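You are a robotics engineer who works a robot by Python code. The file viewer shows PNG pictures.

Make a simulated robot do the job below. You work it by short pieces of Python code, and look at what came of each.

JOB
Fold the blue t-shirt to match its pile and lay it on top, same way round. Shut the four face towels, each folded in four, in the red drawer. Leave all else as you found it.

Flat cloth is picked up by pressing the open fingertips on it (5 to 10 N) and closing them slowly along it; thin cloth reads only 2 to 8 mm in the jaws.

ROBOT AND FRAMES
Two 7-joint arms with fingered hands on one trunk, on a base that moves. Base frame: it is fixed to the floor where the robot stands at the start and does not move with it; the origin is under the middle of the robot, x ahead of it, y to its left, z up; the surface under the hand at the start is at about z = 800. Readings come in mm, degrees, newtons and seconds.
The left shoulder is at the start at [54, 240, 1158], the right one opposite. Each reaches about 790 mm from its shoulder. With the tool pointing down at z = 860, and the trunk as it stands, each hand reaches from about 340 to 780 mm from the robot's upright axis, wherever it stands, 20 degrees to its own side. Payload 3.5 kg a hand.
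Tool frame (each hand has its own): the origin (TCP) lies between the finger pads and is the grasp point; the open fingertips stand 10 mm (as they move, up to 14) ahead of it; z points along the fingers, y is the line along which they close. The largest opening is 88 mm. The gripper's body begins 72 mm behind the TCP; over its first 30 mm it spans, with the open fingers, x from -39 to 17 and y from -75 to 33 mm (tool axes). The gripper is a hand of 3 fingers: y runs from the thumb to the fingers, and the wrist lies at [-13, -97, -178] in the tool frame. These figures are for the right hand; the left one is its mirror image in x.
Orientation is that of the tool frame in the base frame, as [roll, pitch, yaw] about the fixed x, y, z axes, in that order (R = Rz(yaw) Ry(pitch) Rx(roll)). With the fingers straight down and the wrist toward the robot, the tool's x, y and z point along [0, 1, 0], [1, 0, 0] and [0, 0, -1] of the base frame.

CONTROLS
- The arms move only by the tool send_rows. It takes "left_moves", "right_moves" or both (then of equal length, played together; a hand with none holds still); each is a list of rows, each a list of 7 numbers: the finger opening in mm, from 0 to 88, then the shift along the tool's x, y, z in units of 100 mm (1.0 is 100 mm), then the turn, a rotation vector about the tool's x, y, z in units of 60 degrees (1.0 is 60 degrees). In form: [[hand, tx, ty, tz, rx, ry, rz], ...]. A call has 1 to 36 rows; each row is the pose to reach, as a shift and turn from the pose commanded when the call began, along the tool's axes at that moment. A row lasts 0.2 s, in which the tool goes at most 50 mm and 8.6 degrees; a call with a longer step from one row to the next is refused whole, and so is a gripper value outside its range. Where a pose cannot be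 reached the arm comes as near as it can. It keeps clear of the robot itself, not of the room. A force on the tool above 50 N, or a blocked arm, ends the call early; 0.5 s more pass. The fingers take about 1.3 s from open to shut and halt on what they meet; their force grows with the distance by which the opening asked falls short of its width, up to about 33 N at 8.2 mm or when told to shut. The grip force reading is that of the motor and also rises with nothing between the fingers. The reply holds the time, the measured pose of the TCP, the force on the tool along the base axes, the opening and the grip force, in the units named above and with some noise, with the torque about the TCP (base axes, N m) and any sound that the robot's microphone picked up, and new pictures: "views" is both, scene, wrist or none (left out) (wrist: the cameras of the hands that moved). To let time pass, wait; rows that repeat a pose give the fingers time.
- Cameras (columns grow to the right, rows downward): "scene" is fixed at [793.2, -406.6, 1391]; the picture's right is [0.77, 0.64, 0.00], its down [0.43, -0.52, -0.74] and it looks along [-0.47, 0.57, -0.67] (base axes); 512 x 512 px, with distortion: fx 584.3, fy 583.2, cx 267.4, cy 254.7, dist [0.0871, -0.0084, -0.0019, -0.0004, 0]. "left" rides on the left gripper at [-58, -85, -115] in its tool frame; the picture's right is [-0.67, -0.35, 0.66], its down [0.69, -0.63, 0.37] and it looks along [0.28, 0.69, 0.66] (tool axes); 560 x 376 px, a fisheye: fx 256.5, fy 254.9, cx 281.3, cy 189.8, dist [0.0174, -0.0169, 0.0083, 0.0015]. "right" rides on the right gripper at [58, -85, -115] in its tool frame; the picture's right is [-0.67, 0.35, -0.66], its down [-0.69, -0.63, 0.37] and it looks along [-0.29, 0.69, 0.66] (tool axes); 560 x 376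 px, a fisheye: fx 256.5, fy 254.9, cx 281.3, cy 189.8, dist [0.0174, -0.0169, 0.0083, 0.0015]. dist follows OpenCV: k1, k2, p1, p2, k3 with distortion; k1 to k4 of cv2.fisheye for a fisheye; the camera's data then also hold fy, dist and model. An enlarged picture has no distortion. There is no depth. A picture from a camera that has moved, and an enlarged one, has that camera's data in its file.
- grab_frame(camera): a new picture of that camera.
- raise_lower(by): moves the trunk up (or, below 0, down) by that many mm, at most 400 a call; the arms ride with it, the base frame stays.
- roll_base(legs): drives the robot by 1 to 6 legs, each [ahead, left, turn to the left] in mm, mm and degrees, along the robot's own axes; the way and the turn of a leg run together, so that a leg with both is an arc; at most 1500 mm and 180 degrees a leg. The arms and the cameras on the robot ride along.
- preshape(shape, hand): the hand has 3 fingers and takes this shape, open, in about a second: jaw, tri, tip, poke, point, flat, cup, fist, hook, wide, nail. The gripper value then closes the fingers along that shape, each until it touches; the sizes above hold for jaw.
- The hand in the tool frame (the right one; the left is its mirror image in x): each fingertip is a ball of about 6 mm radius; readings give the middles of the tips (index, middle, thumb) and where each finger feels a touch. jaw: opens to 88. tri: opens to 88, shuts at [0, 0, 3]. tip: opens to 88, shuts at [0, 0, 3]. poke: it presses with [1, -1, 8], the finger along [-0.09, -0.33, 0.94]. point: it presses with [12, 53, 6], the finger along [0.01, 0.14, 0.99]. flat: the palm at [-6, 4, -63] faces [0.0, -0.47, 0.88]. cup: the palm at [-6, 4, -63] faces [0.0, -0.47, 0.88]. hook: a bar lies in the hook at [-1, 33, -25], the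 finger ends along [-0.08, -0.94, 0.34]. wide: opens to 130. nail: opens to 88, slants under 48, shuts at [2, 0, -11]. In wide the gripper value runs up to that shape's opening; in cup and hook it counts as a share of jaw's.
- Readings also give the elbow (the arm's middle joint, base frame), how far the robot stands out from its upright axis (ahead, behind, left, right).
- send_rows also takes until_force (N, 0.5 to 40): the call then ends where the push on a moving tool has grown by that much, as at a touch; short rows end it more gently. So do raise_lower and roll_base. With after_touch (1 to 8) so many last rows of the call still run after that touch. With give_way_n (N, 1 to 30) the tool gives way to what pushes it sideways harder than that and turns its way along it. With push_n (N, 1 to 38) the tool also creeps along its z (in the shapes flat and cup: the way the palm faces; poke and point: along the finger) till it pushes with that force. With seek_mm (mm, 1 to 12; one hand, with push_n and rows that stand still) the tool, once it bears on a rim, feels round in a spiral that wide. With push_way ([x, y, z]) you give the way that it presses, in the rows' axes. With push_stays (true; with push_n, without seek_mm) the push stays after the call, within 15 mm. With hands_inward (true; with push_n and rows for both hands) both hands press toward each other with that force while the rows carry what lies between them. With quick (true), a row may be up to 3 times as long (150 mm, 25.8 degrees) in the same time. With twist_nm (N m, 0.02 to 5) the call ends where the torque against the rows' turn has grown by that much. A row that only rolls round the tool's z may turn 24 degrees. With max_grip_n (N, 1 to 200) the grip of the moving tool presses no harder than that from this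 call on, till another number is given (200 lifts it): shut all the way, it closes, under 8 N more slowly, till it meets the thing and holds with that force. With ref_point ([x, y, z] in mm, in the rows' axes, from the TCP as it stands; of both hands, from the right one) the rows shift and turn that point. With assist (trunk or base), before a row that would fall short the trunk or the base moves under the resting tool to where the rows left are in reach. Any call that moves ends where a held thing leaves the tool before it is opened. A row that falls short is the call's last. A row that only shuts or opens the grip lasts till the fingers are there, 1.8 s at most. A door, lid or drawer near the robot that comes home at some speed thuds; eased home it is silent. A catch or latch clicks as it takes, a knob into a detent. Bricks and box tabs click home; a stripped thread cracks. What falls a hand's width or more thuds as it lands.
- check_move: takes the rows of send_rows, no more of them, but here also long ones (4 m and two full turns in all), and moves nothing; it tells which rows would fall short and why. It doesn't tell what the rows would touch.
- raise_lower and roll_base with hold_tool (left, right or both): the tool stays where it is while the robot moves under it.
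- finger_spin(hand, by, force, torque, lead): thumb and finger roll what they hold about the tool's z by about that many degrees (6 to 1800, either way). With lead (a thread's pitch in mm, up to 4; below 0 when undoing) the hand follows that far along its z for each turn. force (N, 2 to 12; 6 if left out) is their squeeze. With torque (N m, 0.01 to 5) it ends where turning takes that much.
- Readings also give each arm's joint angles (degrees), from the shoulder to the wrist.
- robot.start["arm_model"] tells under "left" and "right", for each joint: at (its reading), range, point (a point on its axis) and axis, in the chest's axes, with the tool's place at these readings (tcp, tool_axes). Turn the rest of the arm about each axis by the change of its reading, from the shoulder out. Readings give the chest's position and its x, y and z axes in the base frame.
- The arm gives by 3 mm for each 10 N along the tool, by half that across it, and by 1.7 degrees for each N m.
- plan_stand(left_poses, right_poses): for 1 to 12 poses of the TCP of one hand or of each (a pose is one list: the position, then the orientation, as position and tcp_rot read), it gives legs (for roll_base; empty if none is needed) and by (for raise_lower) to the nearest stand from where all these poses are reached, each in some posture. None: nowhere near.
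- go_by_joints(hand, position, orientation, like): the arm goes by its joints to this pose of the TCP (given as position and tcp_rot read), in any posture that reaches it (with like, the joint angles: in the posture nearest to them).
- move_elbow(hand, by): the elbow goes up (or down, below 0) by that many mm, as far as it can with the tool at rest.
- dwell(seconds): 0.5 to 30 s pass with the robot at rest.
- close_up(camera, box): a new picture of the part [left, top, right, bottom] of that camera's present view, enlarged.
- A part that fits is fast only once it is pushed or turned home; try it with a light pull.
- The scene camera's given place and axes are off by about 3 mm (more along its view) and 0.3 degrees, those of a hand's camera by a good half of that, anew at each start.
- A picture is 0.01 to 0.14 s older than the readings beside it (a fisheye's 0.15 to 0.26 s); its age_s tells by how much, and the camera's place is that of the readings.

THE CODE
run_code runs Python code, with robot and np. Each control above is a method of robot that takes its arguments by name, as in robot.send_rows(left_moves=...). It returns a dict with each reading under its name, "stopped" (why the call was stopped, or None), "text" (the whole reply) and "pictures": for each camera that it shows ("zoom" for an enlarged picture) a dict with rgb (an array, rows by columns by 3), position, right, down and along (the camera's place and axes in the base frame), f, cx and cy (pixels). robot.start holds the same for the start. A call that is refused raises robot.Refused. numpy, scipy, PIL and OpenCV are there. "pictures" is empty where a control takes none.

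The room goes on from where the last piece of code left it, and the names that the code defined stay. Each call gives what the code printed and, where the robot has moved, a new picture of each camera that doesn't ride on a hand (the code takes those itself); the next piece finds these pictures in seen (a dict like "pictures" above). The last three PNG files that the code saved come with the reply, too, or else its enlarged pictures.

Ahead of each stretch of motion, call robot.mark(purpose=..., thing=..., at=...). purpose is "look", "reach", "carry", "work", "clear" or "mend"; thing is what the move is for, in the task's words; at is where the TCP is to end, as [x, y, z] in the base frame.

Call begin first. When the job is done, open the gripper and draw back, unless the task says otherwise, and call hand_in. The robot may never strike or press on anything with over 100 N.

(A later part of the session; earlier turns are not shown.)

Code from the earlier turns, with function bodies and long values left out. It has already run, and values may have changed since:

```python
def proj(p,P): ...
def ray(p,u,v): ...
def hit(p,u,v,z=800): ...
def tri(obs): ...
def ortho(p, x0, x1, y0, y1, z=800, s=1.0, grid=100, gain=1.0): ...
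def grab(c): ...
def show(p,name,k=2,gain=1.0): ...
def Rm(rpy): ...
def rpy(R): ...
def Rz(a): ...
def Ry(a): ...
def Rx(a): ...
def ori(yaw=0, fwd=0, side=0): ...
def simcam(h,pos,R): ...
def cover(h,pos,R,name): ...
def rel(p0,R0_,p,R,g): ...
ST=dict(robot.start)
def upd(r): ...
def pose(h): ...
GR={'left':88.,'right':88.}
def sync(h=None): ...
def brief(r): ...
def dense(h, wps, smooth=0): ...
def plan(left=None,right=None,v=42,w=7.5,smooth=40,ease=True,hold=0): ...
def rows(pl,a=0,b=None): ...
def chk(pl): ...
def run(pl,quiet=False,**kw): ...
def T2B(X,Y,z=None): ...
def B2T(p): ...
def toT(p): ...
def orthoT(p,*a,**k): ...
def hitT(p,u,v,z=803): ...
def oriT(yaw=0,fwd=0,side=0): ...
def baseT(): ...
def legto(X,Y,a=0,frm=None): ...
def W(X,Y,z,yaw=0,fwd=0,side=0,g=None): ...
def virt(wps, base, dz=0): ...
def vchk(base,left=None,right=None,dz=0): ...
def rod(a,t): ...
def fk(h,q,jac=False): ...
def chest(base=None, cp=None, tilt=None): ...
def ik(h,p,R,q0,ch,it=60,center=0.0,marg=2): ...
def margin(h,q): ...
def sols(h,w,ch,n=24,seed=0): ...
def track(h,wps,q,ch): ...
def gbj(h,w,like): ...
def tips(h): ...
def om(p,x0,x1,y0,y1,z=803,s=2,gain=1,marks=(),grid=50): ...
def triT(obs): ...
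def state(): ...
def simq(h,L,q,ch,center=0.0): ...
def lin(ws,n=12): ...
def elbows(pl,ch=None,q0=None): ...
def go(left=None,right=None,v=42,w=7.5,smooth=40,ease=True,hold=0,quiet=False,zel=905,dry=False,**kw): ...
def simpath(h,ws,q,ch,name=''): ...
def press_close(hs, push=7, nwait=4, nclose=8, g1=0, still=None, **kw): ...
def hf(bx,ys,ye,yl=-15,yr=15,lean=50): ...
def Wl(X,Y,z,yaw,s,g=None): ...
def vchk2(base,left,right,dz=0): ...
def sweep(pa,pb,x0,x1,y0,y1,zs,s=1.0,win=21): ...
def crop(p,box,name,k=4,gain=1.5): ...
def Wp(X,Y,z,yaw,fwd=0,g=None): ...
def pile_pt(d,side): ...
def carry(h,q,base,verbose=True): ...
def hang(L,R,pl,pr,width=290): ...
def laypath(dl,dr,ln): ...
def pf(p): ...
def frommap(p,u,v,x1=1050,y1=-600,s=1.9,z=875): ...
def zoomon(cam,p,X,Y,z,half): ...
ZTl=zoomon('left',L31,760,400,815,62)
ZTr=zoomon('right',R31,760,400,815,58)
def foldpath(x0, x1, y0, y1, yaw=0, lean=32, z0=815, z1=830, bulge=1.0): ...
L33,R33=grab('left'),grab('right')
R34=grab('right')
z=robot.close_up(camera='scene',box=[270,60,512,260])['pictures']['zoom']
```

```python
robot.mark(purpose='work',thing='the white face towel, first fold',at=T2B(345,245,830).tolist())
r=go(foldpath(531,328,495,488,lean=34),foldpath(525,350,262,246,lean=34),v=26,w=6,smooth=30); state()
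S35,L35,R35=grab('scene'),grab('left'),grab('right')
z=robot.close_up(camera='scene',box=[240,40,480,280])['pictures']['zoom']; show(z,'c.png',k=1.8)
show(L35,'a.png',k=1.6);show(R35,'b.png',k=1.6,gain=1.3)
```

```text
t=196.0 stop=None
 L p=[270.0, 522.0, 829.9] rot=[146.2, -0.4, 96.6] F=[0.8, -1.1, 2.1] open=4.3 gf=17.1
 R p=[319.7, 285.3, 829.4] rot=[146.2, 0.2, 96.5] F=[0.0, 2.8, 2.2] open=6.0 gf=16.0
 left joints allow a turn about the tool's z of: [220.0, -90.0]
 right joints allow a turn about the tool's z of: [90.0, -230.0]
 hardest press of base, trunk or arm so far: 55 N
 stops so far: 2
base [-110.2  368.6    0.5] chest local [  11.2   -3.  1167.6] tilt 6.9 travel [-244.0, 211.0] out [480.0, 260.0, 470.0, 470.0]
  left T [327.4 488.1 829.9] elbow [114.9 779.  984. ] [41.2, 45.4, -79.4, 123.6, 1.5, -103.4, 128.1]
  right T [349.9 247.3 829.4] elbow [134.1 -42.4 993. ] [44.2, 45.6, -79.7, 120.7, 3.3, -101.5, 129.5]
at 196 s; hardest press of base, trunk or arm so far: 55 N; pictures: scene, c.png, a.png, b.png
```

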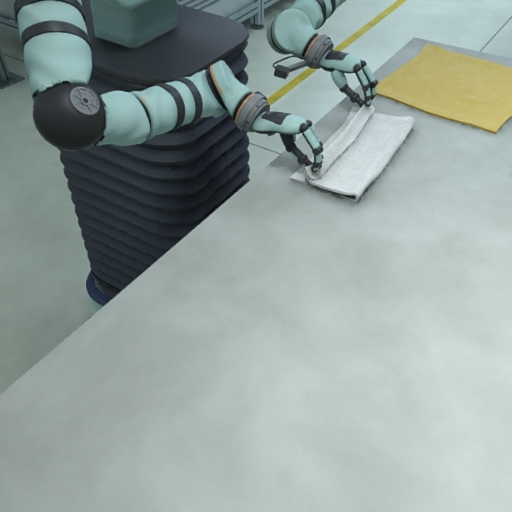

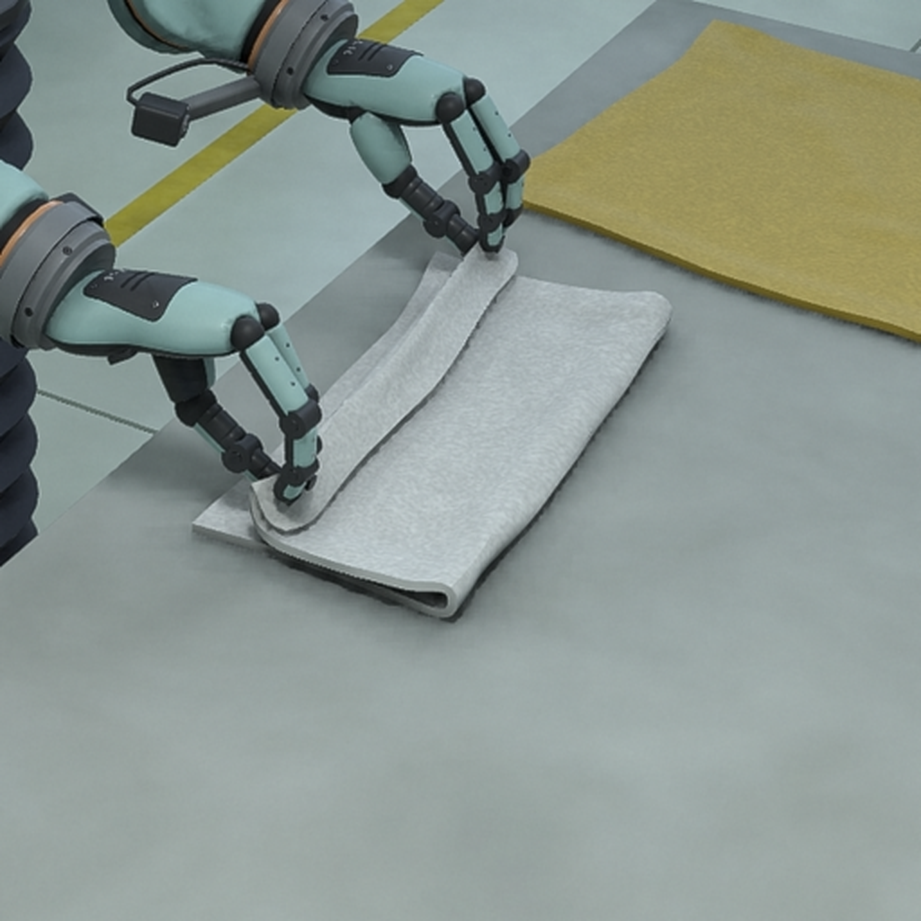

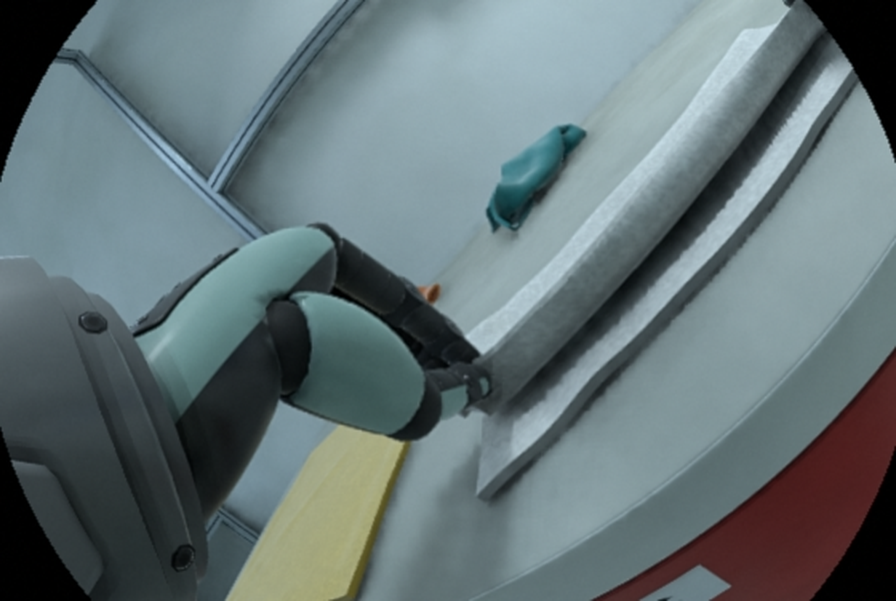

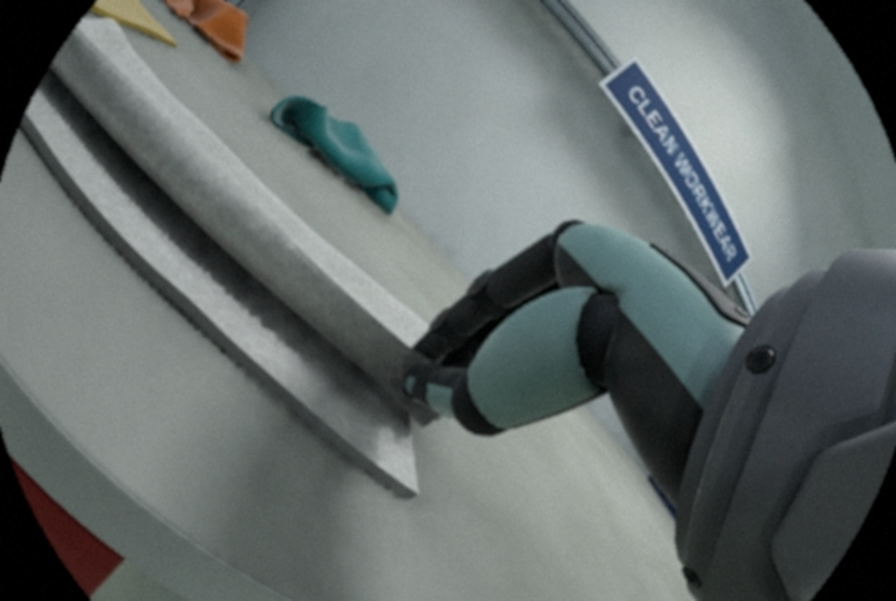

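```python
print('near R',hitT(z,193/1.8,527/1.8,805),'fold R',hitT(z,458/1.8,603/1.8,809),'near L',hitT(z,436/1.8,255/1.8,805),'fold L',hitT(z,668/1.8,305/1.8,811))
print('wrist: near R',hitT(R35,418/1.6,493/1.6,805),'near L',hitT(L35,478/1.6,490/1.6,805))
```

```text
near R [316.3 230.8 805. ] fold R [443.3 239.7 809. ] near L [293.7 514.1 805. ] fold L [420.6 521.5 811. ]
wrist: near R [318.8 230.  805. ] near L [300.9 508.1 805. ]
at 196 s; hardest press of base, trunk or arm so far: 55 N; pictures: none, as the robot has not moved
```

```python
r=go([W(340,489,852,0,30),W(351,490,845,0,32),W(349,490,830,0,34)],[W(362,246,852,0,30),W(373,246,845,0,32),W(371,246,830,0,34)],v=18,smooth=10,quiet=True)
z=robot.close_up(camera='scene',box=[240,40,480,280])['pictures']['zoom']; show(z,'a.png',k=1.6)
robot.mark(purpose='clear',thing='the white face towel',at=T2B(340,245,900).tolist())
r=go([W(346,490,831,0,34,g=22),W(322,490,846,0,30,g=36),W(325,492,900,0,10,g=44),W(370,497,930,0,0,g=44)],[W(368,246,831,0,34,g=22),W(344,246,846,0,30,g=36),W(340,235,900,0,10,g=44),W(375,215,930,10,0,g=44)],v=30,smooth=20); state()
S36,L36,R36=grab('scene'),grab('left'),grab('right')
z=robot.close_up(camera='scene',box=[240,40,480,280])['pictures']['zoom']; show(z,'b.png',k=1.8)
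om(R36,240,560,170,570,z=810,s=2.2,gain=1.3).save('c.png')
```

```text
t=200.2 stop=None
 L p=[312.3, 536.6, 928.8] rot=[179.8, 0.0, 96.6] F=[-0.1, 2.5, 0.4] open=43.4 gf=0.0
 R p=[349.2, 254.5, 928.0] rot=[179.9, 0.0, 106.0] F=[1.1, 2.2, 0.7] open=42.5 gf=0.2
 left joints allow a turn about the tool's z of: [170.0, -40.0]
 right joints allow a turn about the tool's z of: [50.0, -150.0]
 hardest press of base, trunk or arm so far: 55 N
 stops so far: 2
base [-110.2  368.6    0.5] chest local [  11.7   -3.2 1168.3] tilt 6.9 travel [-244.0, 211.0] out [540.0, 260.0, 480.0, 510.0]
  left T [371.  497.8 928.8] elbow [ 177.4  779.9 1069. ] [58.6, 50.0, -53.6, 121.9, 71.4, -109.1, 108.6]
  right T [375.8 213.3 928. ] elbow [ 166.1  -79.3 1103. ] [60.1, 60.1, -57.1, 122.8, 69.4, -90.8, 93.5]
at 200 s; hardest press of base, trunk or arm so far: 55 N; pictures: scene, a.png, b.png, c.png
```

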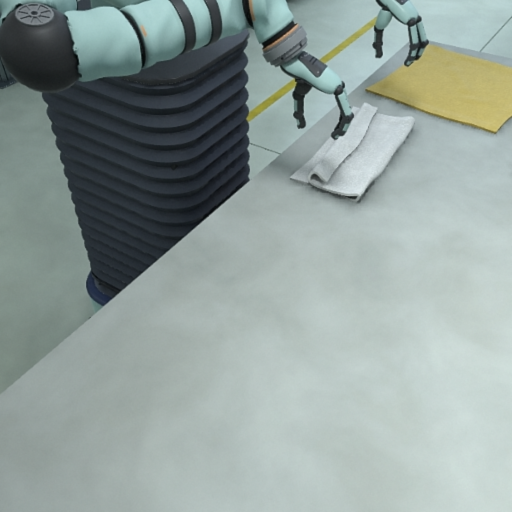

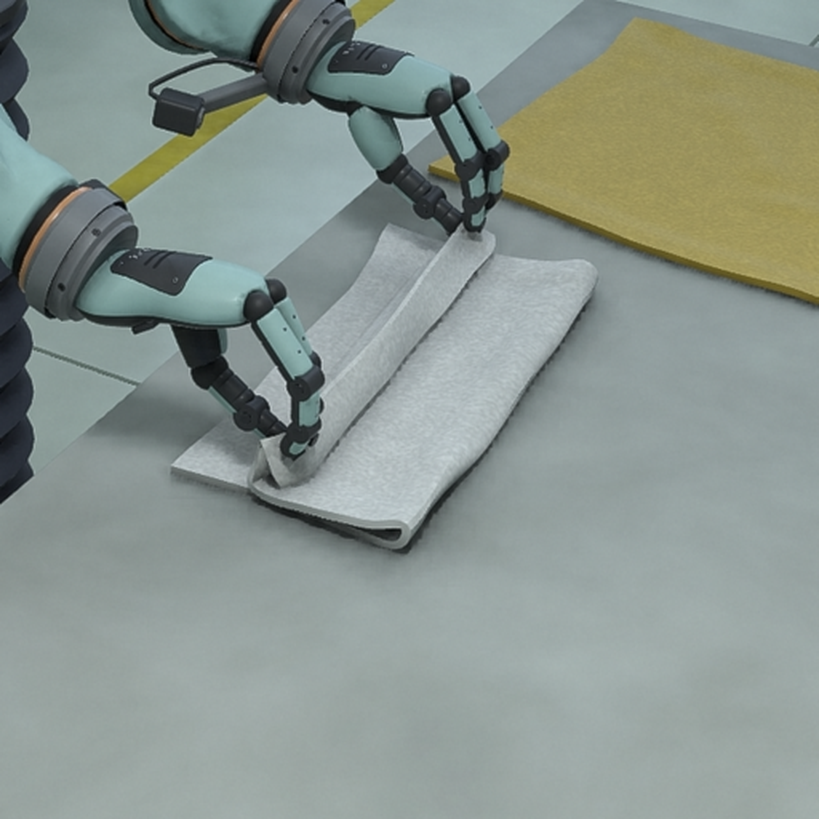

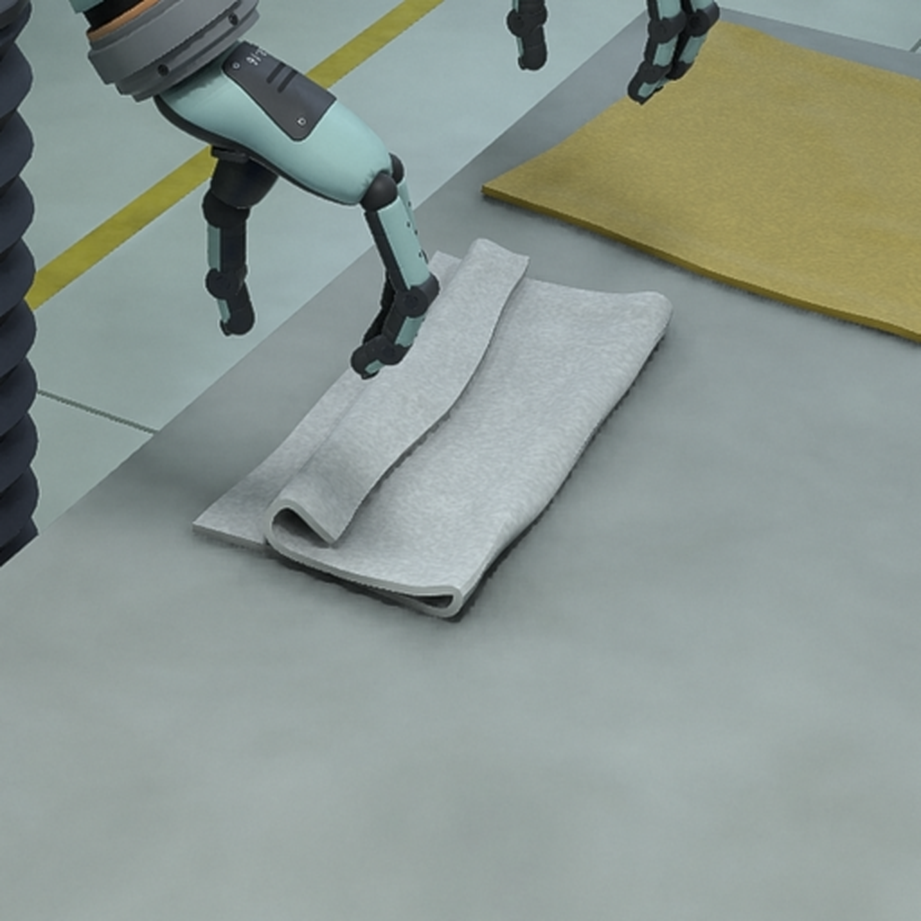

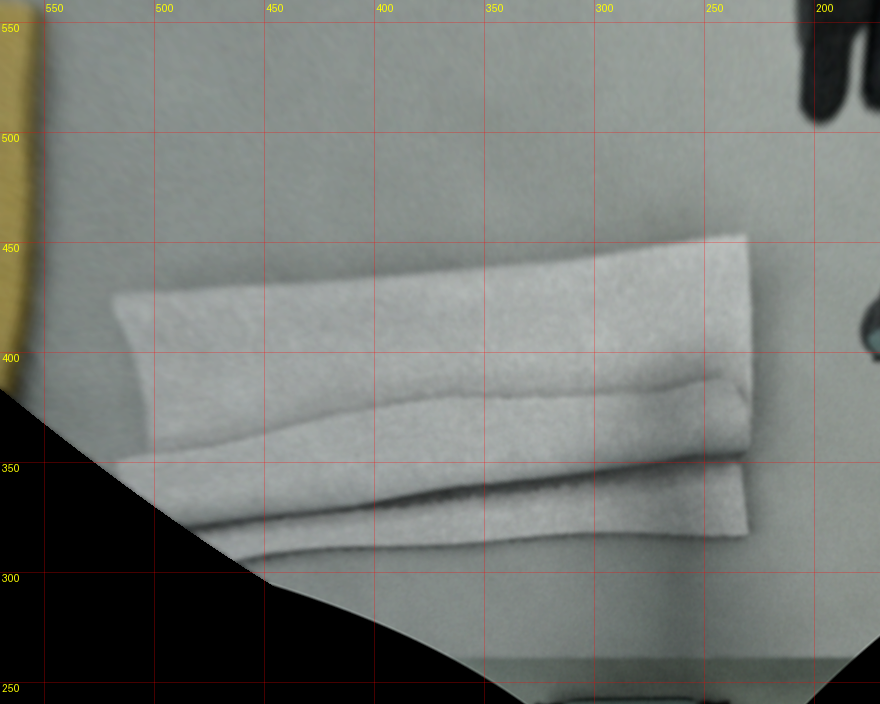

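```python
robot.mark(purpose='work',thing='the white face towel, edge stroked flat',at=T2B(280,270,823).tolist())
Lw=[W(392,468,860,-10,0,g=16),W(392,468,824,-10),W(335,468,823,-10),W(268,468,822,-10),W(275,468,880,-10),W(340,480,930,-10,0,g=44)]
Rw=[W(416,268,860,10,0,g=16),W(416,268,824,10),W(360,268,823,10),W(290,268,822,10),W(295,262,880,10),W(370,220,930,10,0,g=44)]
r=go(Lw,Rw,v=26,smooth=10); state()
S37,L37,R37=grab('scene'),grab('left'),grab('right')
z=robot.close_up(camera='scene',box=[240,40,480,280])['pictures']['zoom']; show(z,'b.png',k=1.8)
om(R37,220,540,170,570,z=810,s=2.2,gain=1.3).save('c.png')
om(L37,220,540,170,570,z=810,s=2.2,gain=1.0).save('a.png')
```

```text
t=204.1 stop=None
 L p=[283.0, 515.1, 930.8] rot=[-179.8, -0.1, 86.7] F=[-0.9, -0.6, -0.5] open=43.0 gf=0.1
 R p=[342.8, 261.2, 930.7] rot=[-180.0, 0.0, 106.5] F=[-1.3, 0.6, -0.1] open=43.0 gf=0.1
 left joints allow a turn about the tool's z of: [160.0, -40.0]
 right joints allow a turn about the tool's z of: [50.0, -150.0]
 hardest press of base, trunk or arm so far: 55 N
 stops so far: 2
base [-110.2  368.6    0.5] chest local [  11.9   -3.2 1167.5] tilt 7.0 travel [-244.0, 211.0] out [540.0, 260.0, 480.0, 510.0]
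  left T [339.5 479.8 930.8] elbow [ 167.2  778.1 1047. ] [53.9, 48.1, -49.2, 127.6, 71.9, -110.3, 100.9]
  right T [370.2 220.7 930.7] elbow [ 166.7  -74.3 1089. ] [58.0, 57.9, -53.6, 123.8, 70.5, -95.0, 93.8]
at 204 s; hardest press of base, trunk or arm so far: 55 N; pictures: scene, b.png, c.png, a.png
```

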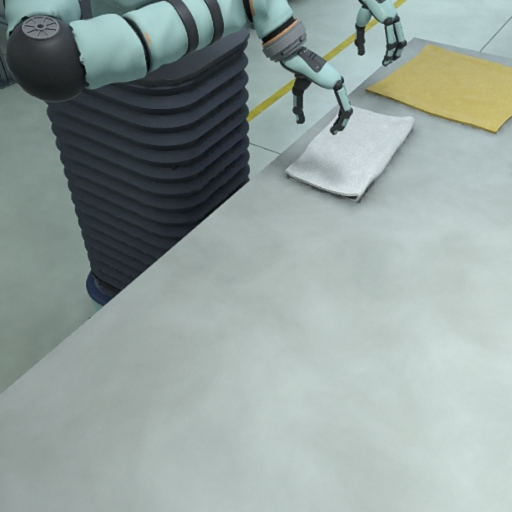

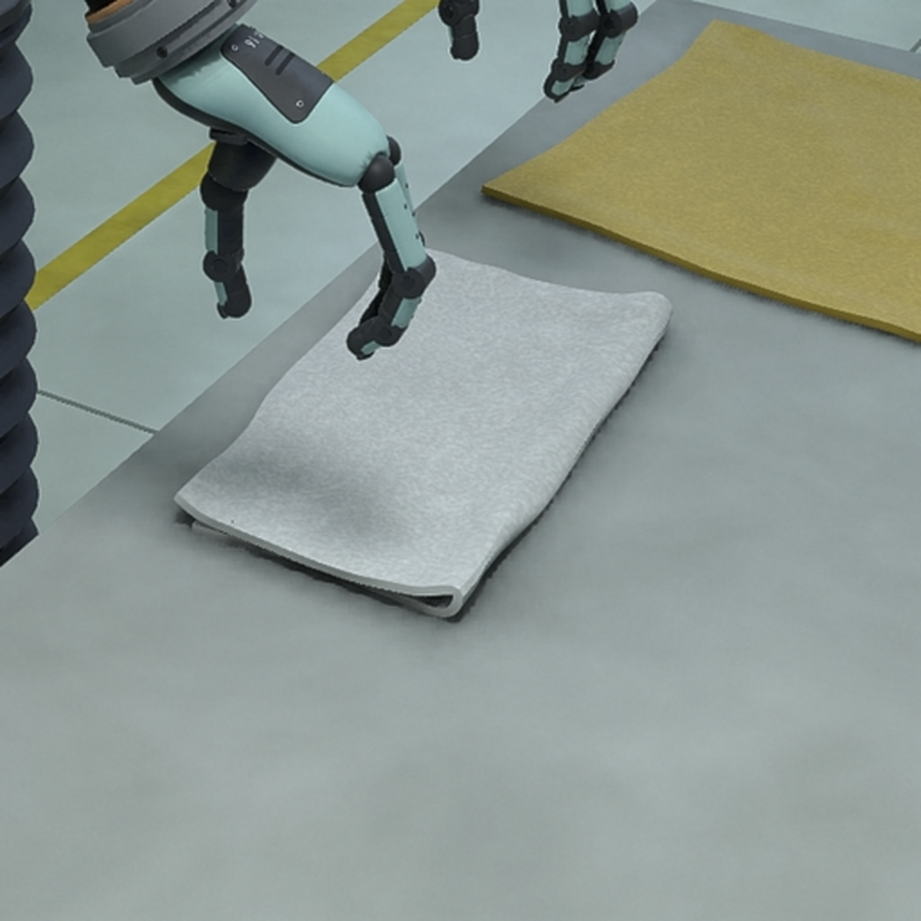

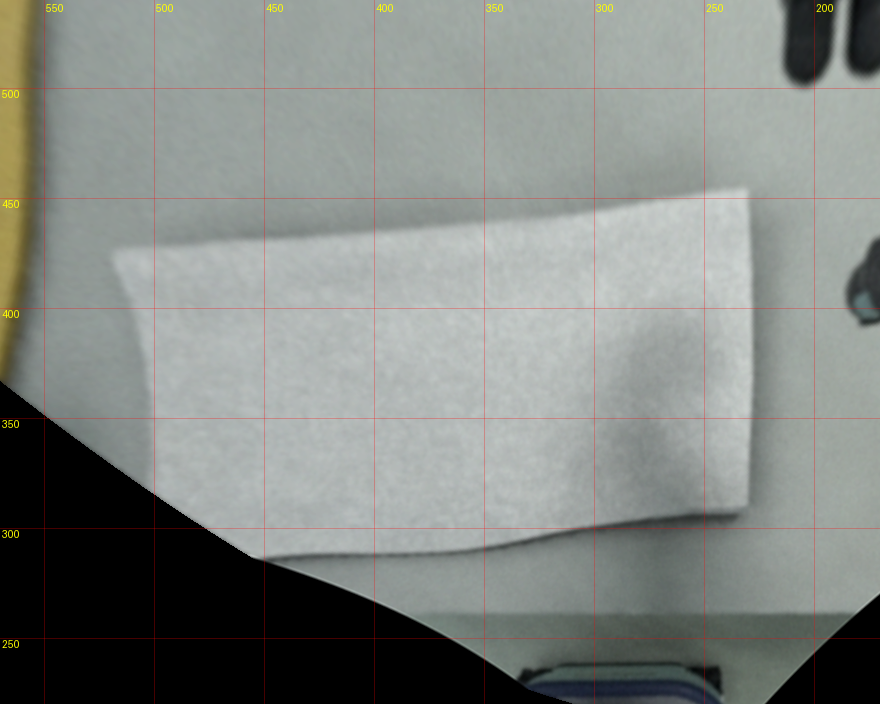

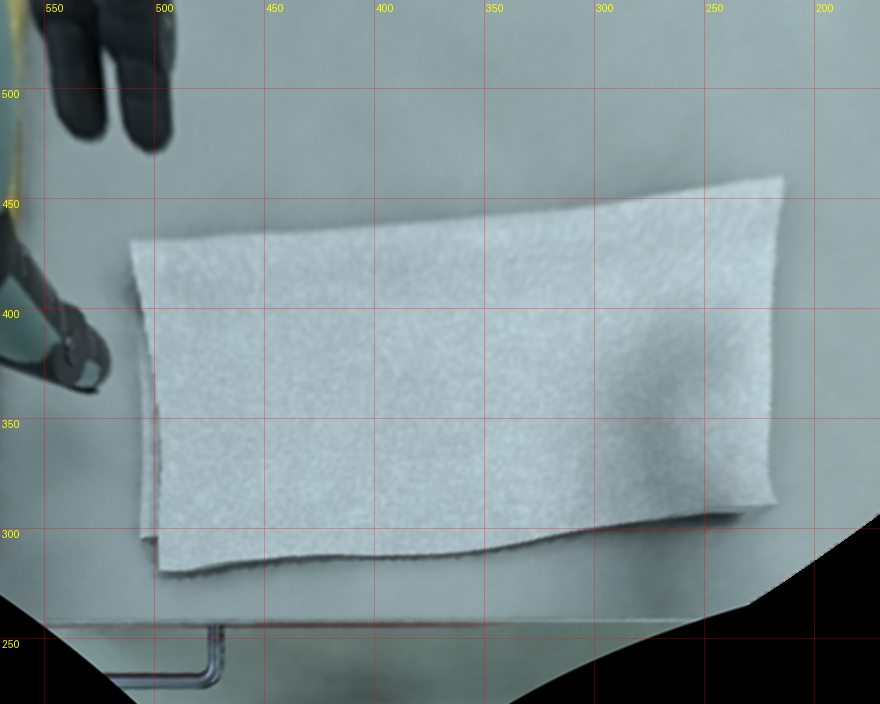

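```python
robot.mark(purpose='reach',thing='the white face towel, left end of the strip',at=T2B(357,464,815).tolist())
pl=go([W(400,700,935,-10,0,g=44)]*9,[W(357,464,865,95,0,g=50),W(357,464,815,95)]+foldpath(359,373,445,289,yaw=95,lean=36,z1=838),dry=True)
r=go([W(380,650,935,-10,0,g=44),W(400,720,935,-10)],[W(365,380,905,60,0,g=50),W(357,464,858,95,0,g=50)],quiet=True); state()
R38=grab('right'); om(R38,260,480,330,550,z=811,s=3,gain=1.3,marks=tips('right'),grid=20).save('b.png')
```

```text
every row is in reach 20 rows
  left {'zmin': None, 'last': array([  62.,  879., 1104.]), 'err': 0, 'marg': 17, 'wrist': 1109, 'q': array([ 36.,  75., -29., 110.,  80., -71.,  51.])}
  right {'zmin': 1006, 'last': array([140.,  -3., 967.]), 'err': 0, 'marg': 21, 'wrist': 925, 'q': array([ 40.,  34., -34.,  72., 143., -80., -65.])}
base [-110.2  368.6    0.5] chest local [  12.    -1.3 1167.5] tilt 7.0 travel [-244.0, 211.0] out [570.0, 260.0, 590.0, 320.0]
  left T [400.8 720.2 933.6] elbow [  50.5  885.  1114. ] [34.0, 77.5, -28.2, 108.9, 82.2, -67.1, 46.6]
  right T [355.4 464.1 857.9] elbow [ 231.8  117.5 1042. ] [68.2, 19.0, -60.5, 76.6, 101.6, -70.9, -15.4]
at 208 s; hardest press of base, trunk or arm so far: 55 N; pictures: scene, b.png
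```

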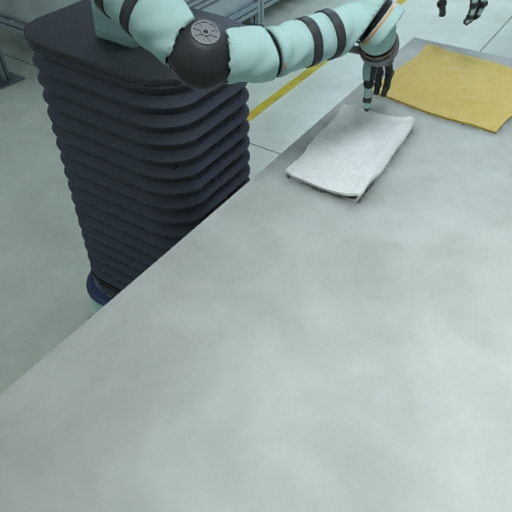

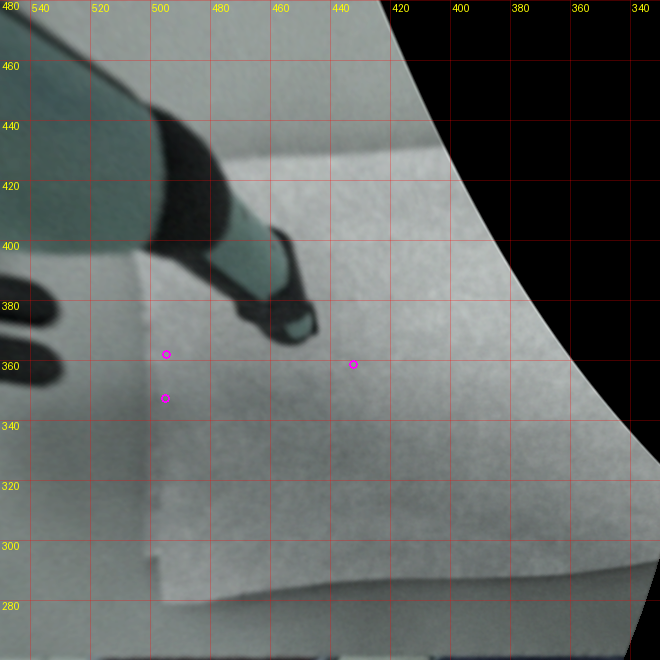

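```python
r=go(None,[W(354,463,822,95,0,g=52)],quiet=True)
r=press_close(['right'],push=9,nwait=4,nclose=10,g1=3,still='thumb',max_grip_n=24); print(ST['right_fingertips'])
p=B2T(ST['right_position'])
robot.mark(purpose='work',thing='the white face towel, second fold',at=T2B(373,290,838).tolist())
FP=foldpath(p[0],371,p[1],292,yaw=95,lean=36,z1=838)
if ST['right_opening']>9:
    r=go(None,FP[:3],v=24,w=6,smooth=30)
z=robot.close_up(camera='scene',box=[240,40,480,280])['pictures']['zoom']; show(z,'a.png',k=1.8)
show(grab('right'),'b.png',k=1.6,gain=1.3)
```

```text
t=211.9 stop=None
 L p=[316.2, 760.8, 934.3] rot=[179.9, 0.4, 86.1] F=[0.7, 0.7, -0.2] open=43.0 gf=0.1
 R p=[304.0, 477.6, 812.1] rot=[179.8, 0.1, -168.4] F=[-0.6, 0.9, 11.2] open=12.0 gf=23.9
 right joints allow a turn about the tool's z of: [130.0, -50.0]
 hardest press of base, trunk or arm so far: 55 N
 stops so far: 2
[[11.4, 7.9, 1.9], [-9.1, 11.3, 1.9], [1.2, -5.2, 0.2]]
t=213.6 stop=None
 L p=[316.6, 760.9, 934.2] rot=[180.0, 0.4, 86.1] F=[0.0, 0.6, 1.1] open=43.0 gf=0.1
 R p=[313.5, 437.3, 878.4] rot=[169.3, -0.1, -168.7] F=[-0.3, 0.8, -3.3] open=6.2 gf=16.6
 right joints allow a turn about the tool's z of: [140.0, -210.0]
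 hardest press of base, trunk or arm so far: 55 N
 stops so far: 2
at 214 s; hardest press of base, trunk or arm so far: 55 N; pictures: scene, a.png, b.png
```

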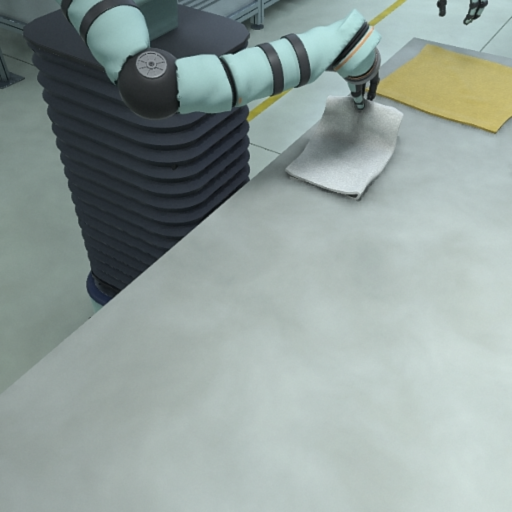

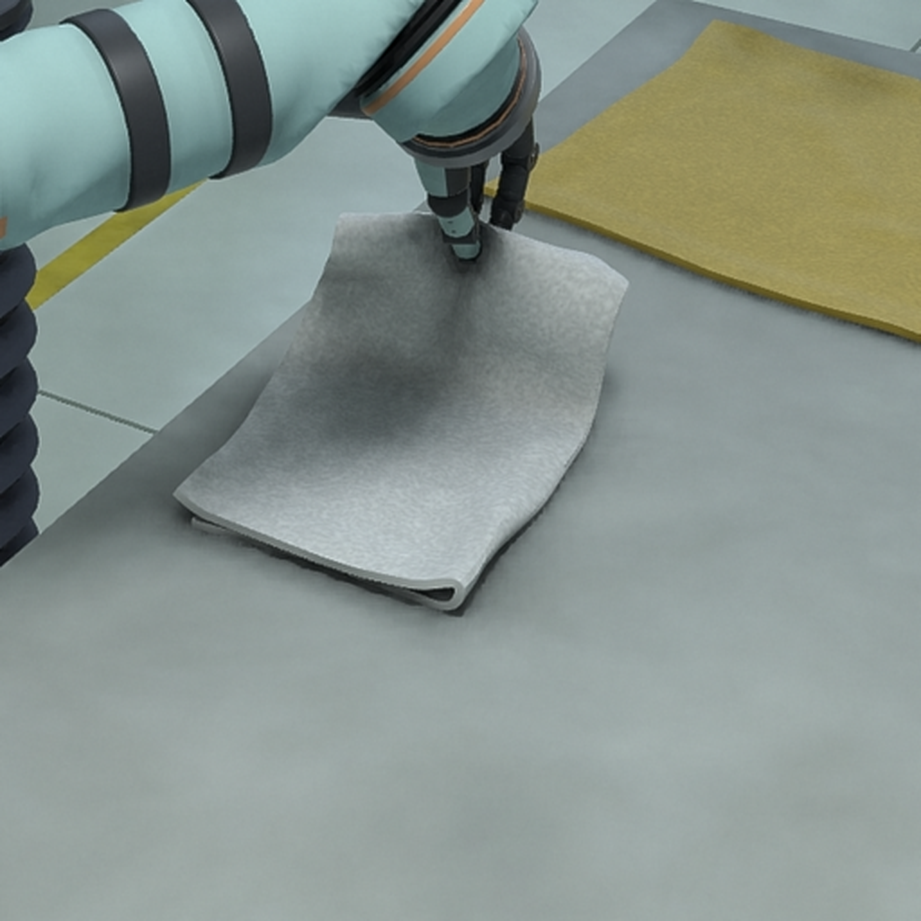

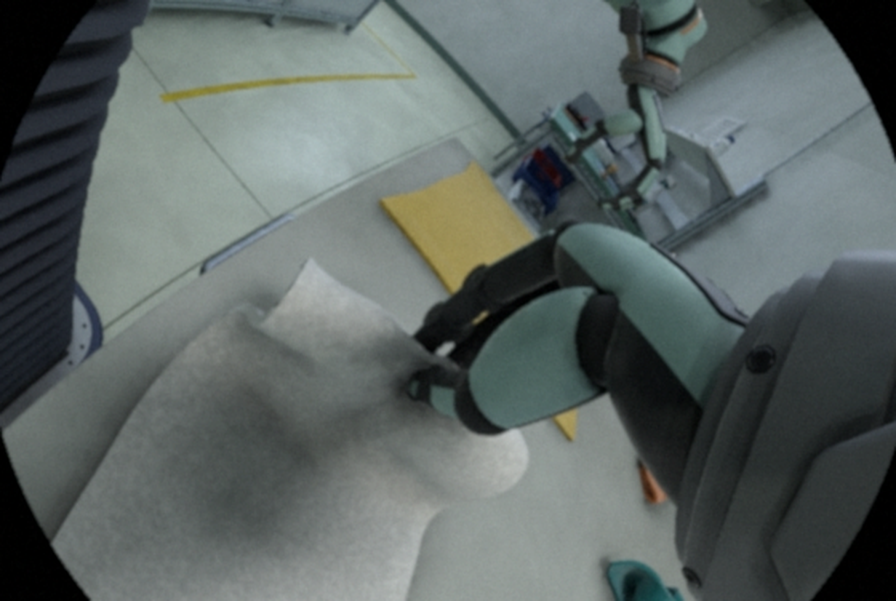

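```python
L39=grab('left'); show(L39,'a.png',k=1.6)
u_,v_,_=proj(L39,T2B(355,450,840)); print(u_,v_)
z=zoomon('left',L39,355,460,840,70); show(z,'b.png',k=1.6,gain=1.2)
```

```text
539.6686928506678 62.10445540671165
at 214 s; hardest press of base, trunk or arm so far: 55 N; pictures: a.png, b.png
```

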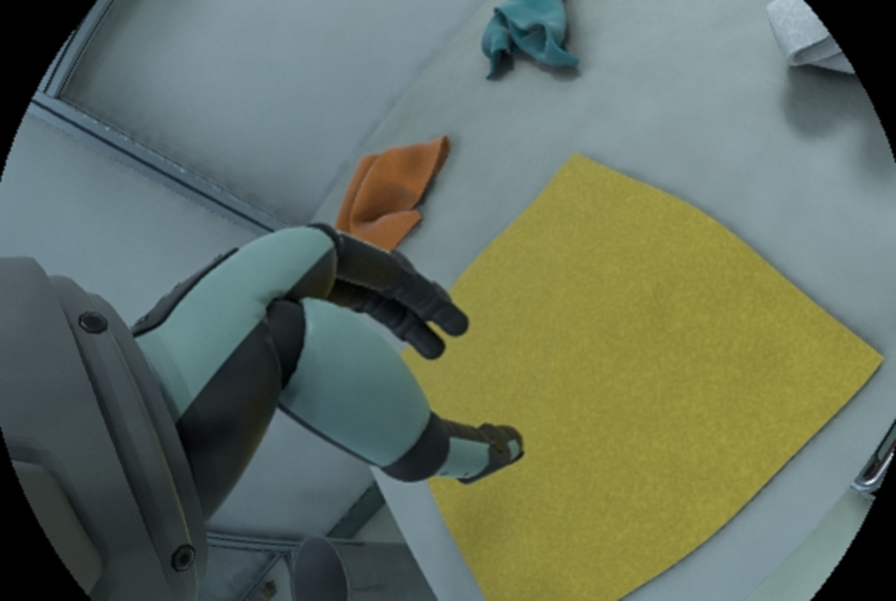

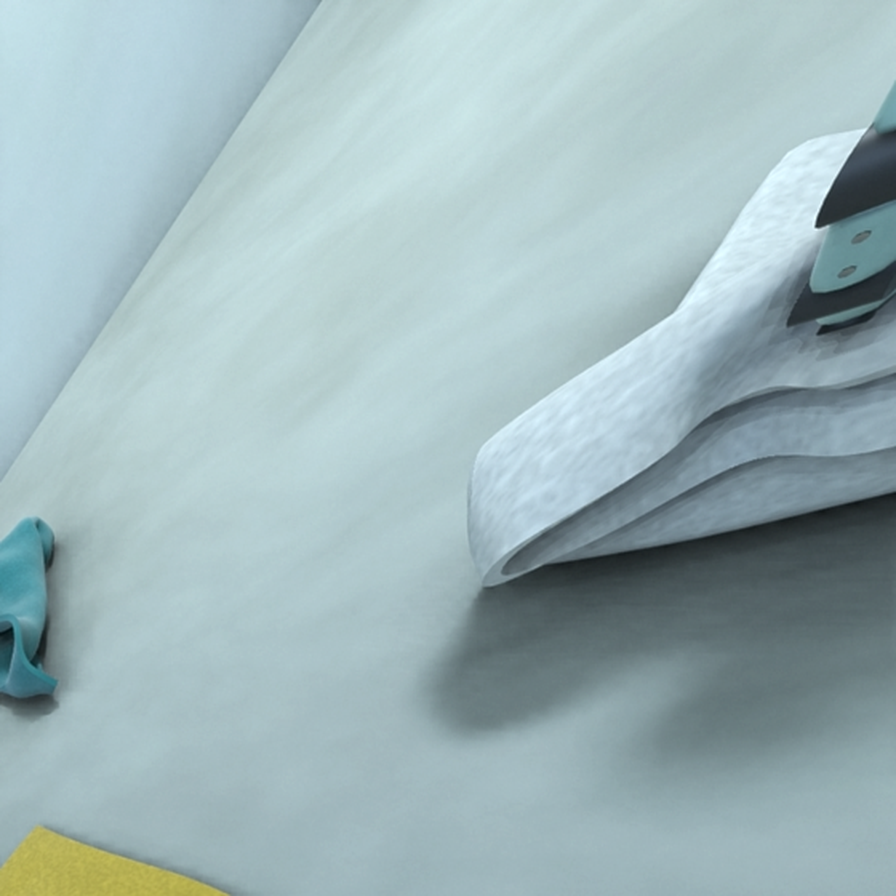

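```python
GR['right']=1.
r=go(None,FP[3:],v=24,w=6,smooth=30); state()
z=robot.close_up(camera='scene',box=[240,60,440,260])['pictures']['zoom']; show(z,'a.png',k=1.8); Zs=z
R40=grab('right'); show(R40,'b.png',k=1.6,gain=1.3)
```

```text
t=216.3 stop=None
 L p=[316.7, 760.6, 934.2] rot=[180.0, 0.4, 86.1] F=[-1.6, 0.1, -0.3] open=43.0 gf=0.1
 R p=[334.7, 332.3, 837.8] rot=[143.8, 0.0, -168.3] F=[0.2, 0.2, -1.8] open=4.3 gf=23.9
 right joints allow a turn about the tool's z of: [50.0, -180.0]
 hardest press of base, trunk or arm so far: 55 N
 stops so far: 2
base [-110.2  368.6    0.5] chest local [  11.7   -2.1 1167.6] tilt 7.0 travel [-244.0, 211.0] out [570.0, 260.0, 590.0, 440.0]
  left T [400.8 719.9 934.2] elbow [  51.5  884.9 1114. ] [34.0, 77.5, -28.2, 108.8, 82.3, -67.1, 46.4]
  right T [370.2 292.3 837.8] elbow [133.7  -1.1 961. ] [38.9, 33.5, -32.2, 73.4, 140.6, -80.8, -63.5]
at 216 s; hardest press of base, trunk or arm so far: 55 N; pictures: scene, a.png, b.png
```

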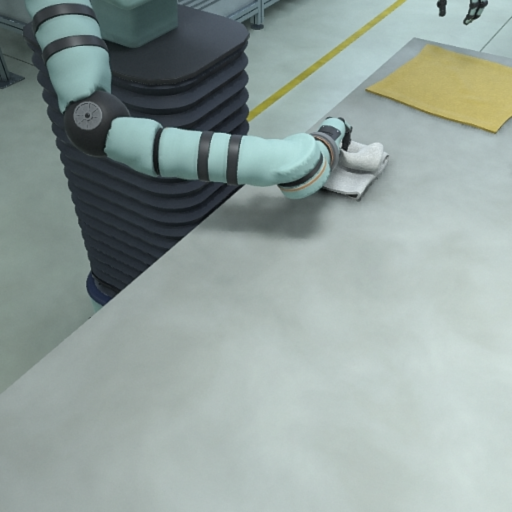

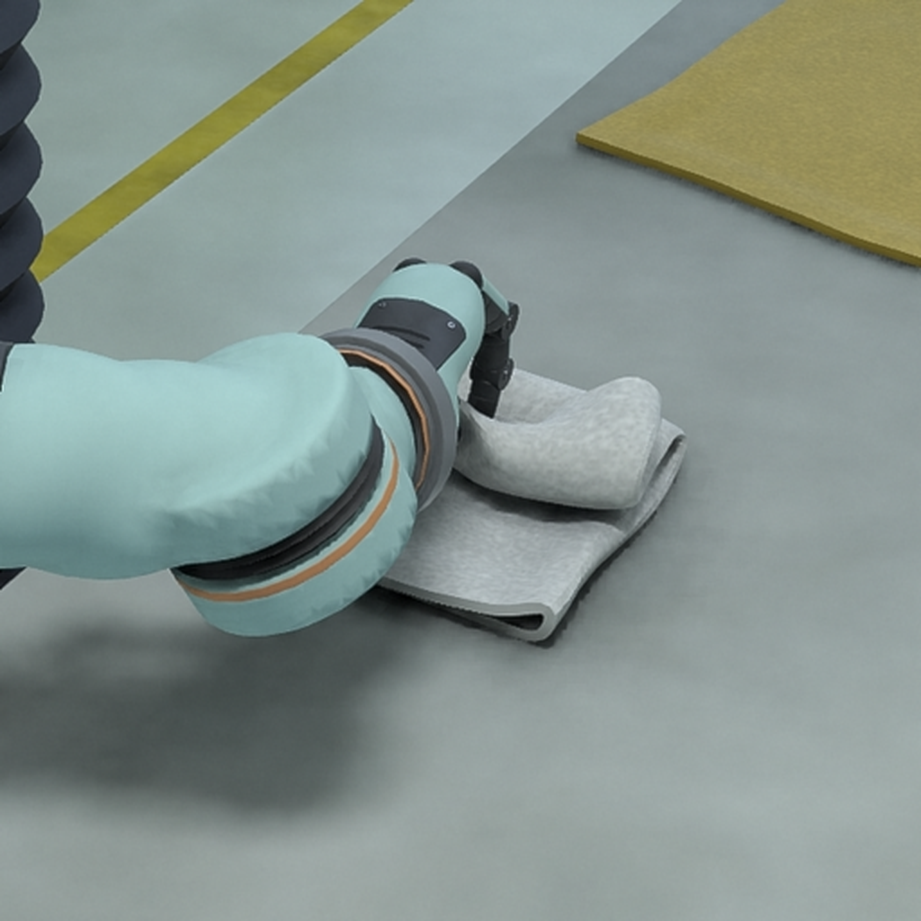

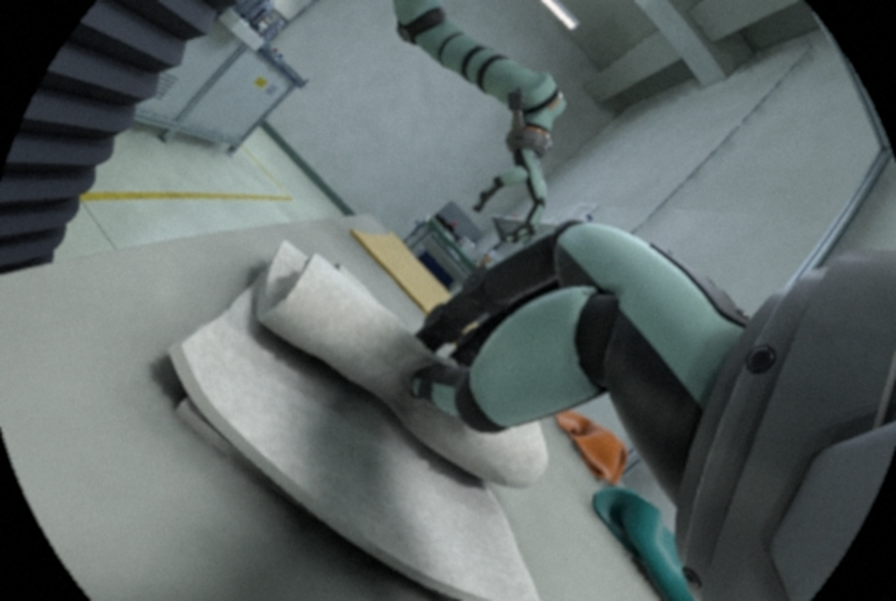

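```python
print('fold',hitT(Zs,684/1.8,436/1.8,815),'fold mid',hitT(Zs,530/1.8,374/1.8,818),'end',hitT(Zs,553/1.8,622/1.8,808))
```

```text
fold [433.8 374.6 815. ] fold mid [365.2 378.  818. ] end [441.6 247.4 808. ]
at 216 s; hardest press of base, trunk or arm so far: 55 N; pictures: none, as the robot has not moved
```

```python
robot.mark(purpose='work',thing='the white face towel, edge stroked flat',at=T2B(378,205,829).tolist())
Rw=[W(371,291,839,95,34,g=26),W(371,288,885,85,15,g=50),W(366,345,885,40,0,g=70),W(364,368,860,15,0),W(364,368,836,15,0),W(370,300,832,15),W(378,205,829,15),W(380,190,880,15),W(385,200,930,15,0,g=50)]
r=go(None,Rw,v=28,smooth=12); state()
z=robot.close_up(camera='scene',box=[240,60,440,260])['pictures']['zoom']; show(z,'a.png',k=1.8); Zs=z
R41=grab('right'); om(R41,240,520,140,460,z=820,s=2.6,gain=1.3).save('b.png')
```

```text
t=222.0 stop=None
 L p=[316.8, 760.4, 934.1] rot=[180.0, 0.4, 86.1] F=[-0.4, 0.4, -0.8] open=43.0 gf=0.1
 R p=[360.7, 241.7, 929.7] rot=[-180.0, 0.1, 111.4] F=[0.6, -0.2, 0.7] open=52.6 gf=0.6
 right joints allow a turn about the tool's z of: [60.0, -140.0]
 hardest press of base, trunk or arm so far: 55 N
 stops so far: 2
base [-110.2  368.6    0.5] chest local [  11.7   -2.3 1167.3] tilt 7.0 travel [-244.0, 211.0] out [570.0, 260.0, 590.0, 520.0]
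  left T [400.8 719.6 934.1] elbow [  51.5  884.9 1114. ] [34.0, 77.5, -28.2, 108.8, 82.3, -67.1, 46.4]
  right T [385.7 199.3 929.7] elbow [ 151.   -87.7 1085. ] [54.1, 60.2, -48.7, 120.4, 71.0, -87.2, 79.4]
at 222 s; hardest press of base, trunk or arm so far: 55 N; pictures: scene, a.png, b.png
```

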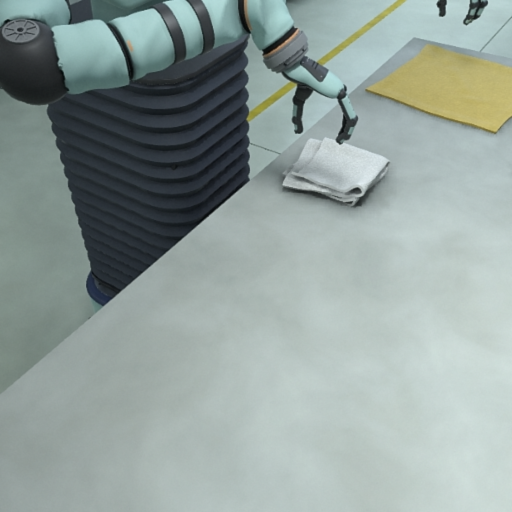

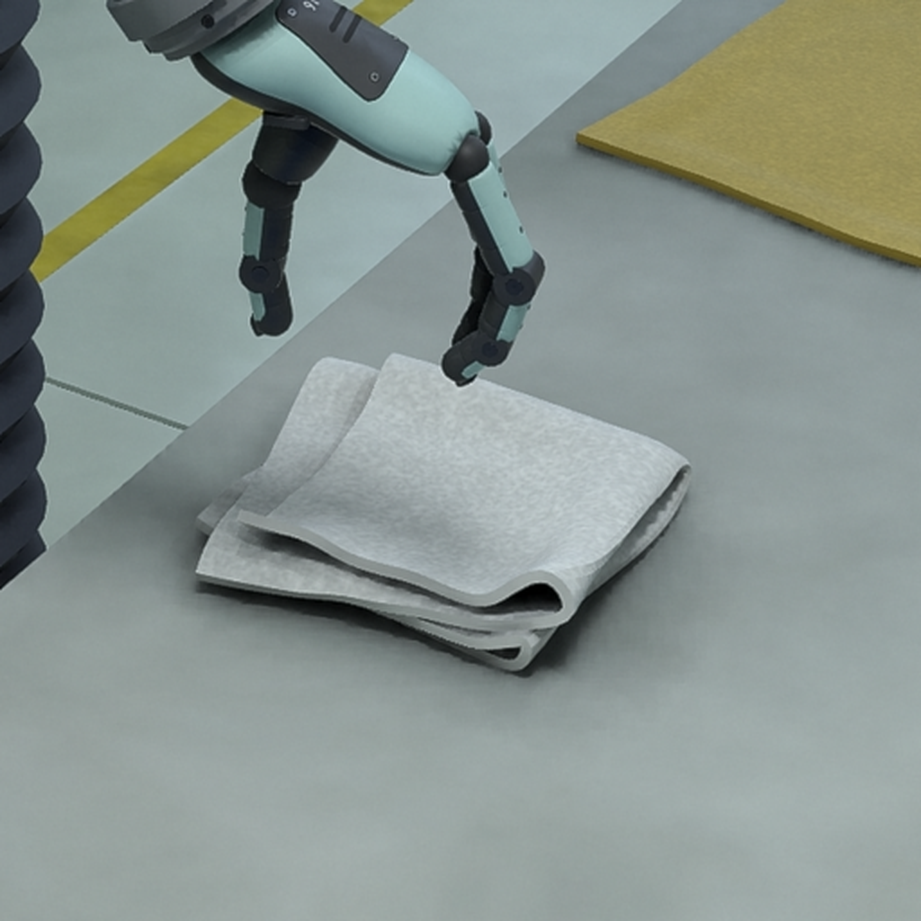

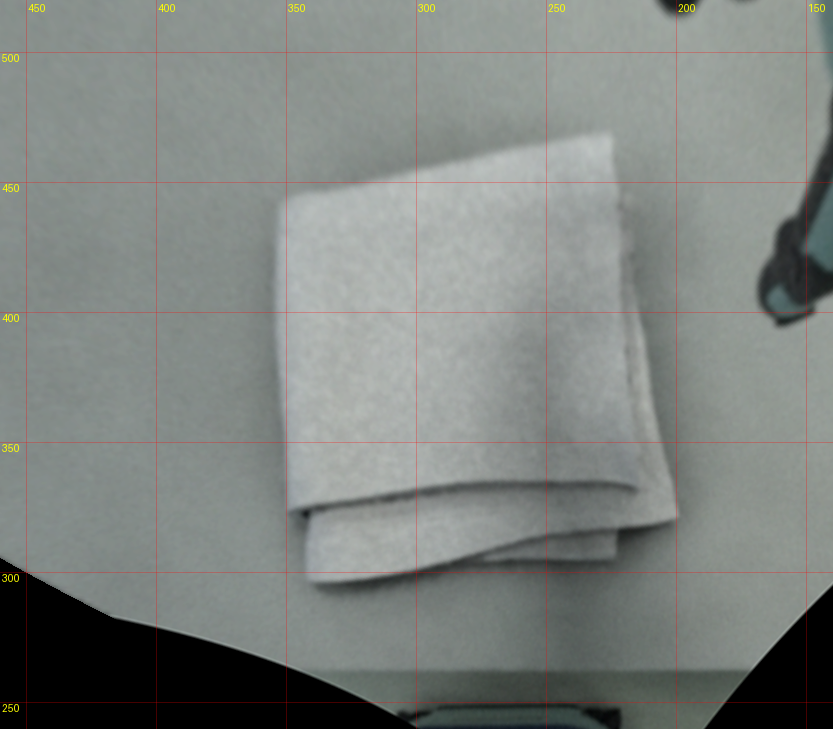

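```python
k=1.7
for n,a,b_ in (('tip A',(552,922),(88,622)),('arch1',(480,865),(125,548)),('arch2',(470,760),(215,533)),('arch3',(385,645),(365,500)),('far end',(275,365),(715,420)),('corner C',(183,676),(418,315)),('right lobe',(620,175),(895,745)),('under',(524,735),(345,627))):
    print(n,triT([(ZTl,a[0]/k,a[1]/k),(ZTr,b_[0]/k,b_[1]/k)]))
L42=grab('left'); z=zoomon('left',L42,740,430,815,55); show(z,'a.png',k=1.6,gain=1.4)
R42=grab('right'); z=zoomon('right',R42,720,430,815,55); show(z,'b.png',k=1.6,gain=1.8)
```

```text
tip A (array([633.7, 453.2, 820.5]), [0.3, 0.3])
arch1 (array([649.2, 455.3, 844.5]), [2.1, 2.1])
arch2 (array([658.8, 436.7, 874.5]), [3.9, 3.9])
arch3 (array([705.4, 431.1, 862.1]), [6.6, 6.6])
far end (array([807. , 396.2, 866.7]), [1.3, 1.3])
corner C (array([787.4, 486.6, 811.7]), [0.2, 0.2])
right lobe (array([797.3, 285.4, 823.5]), [0.7, 0.7])
under (array([690.1, 422.1, 805.5]), [1.1, 1.1])
at 222 s; hardest press of base, trunk or arm so far: 55 N; pictures: a.png, b.png
```

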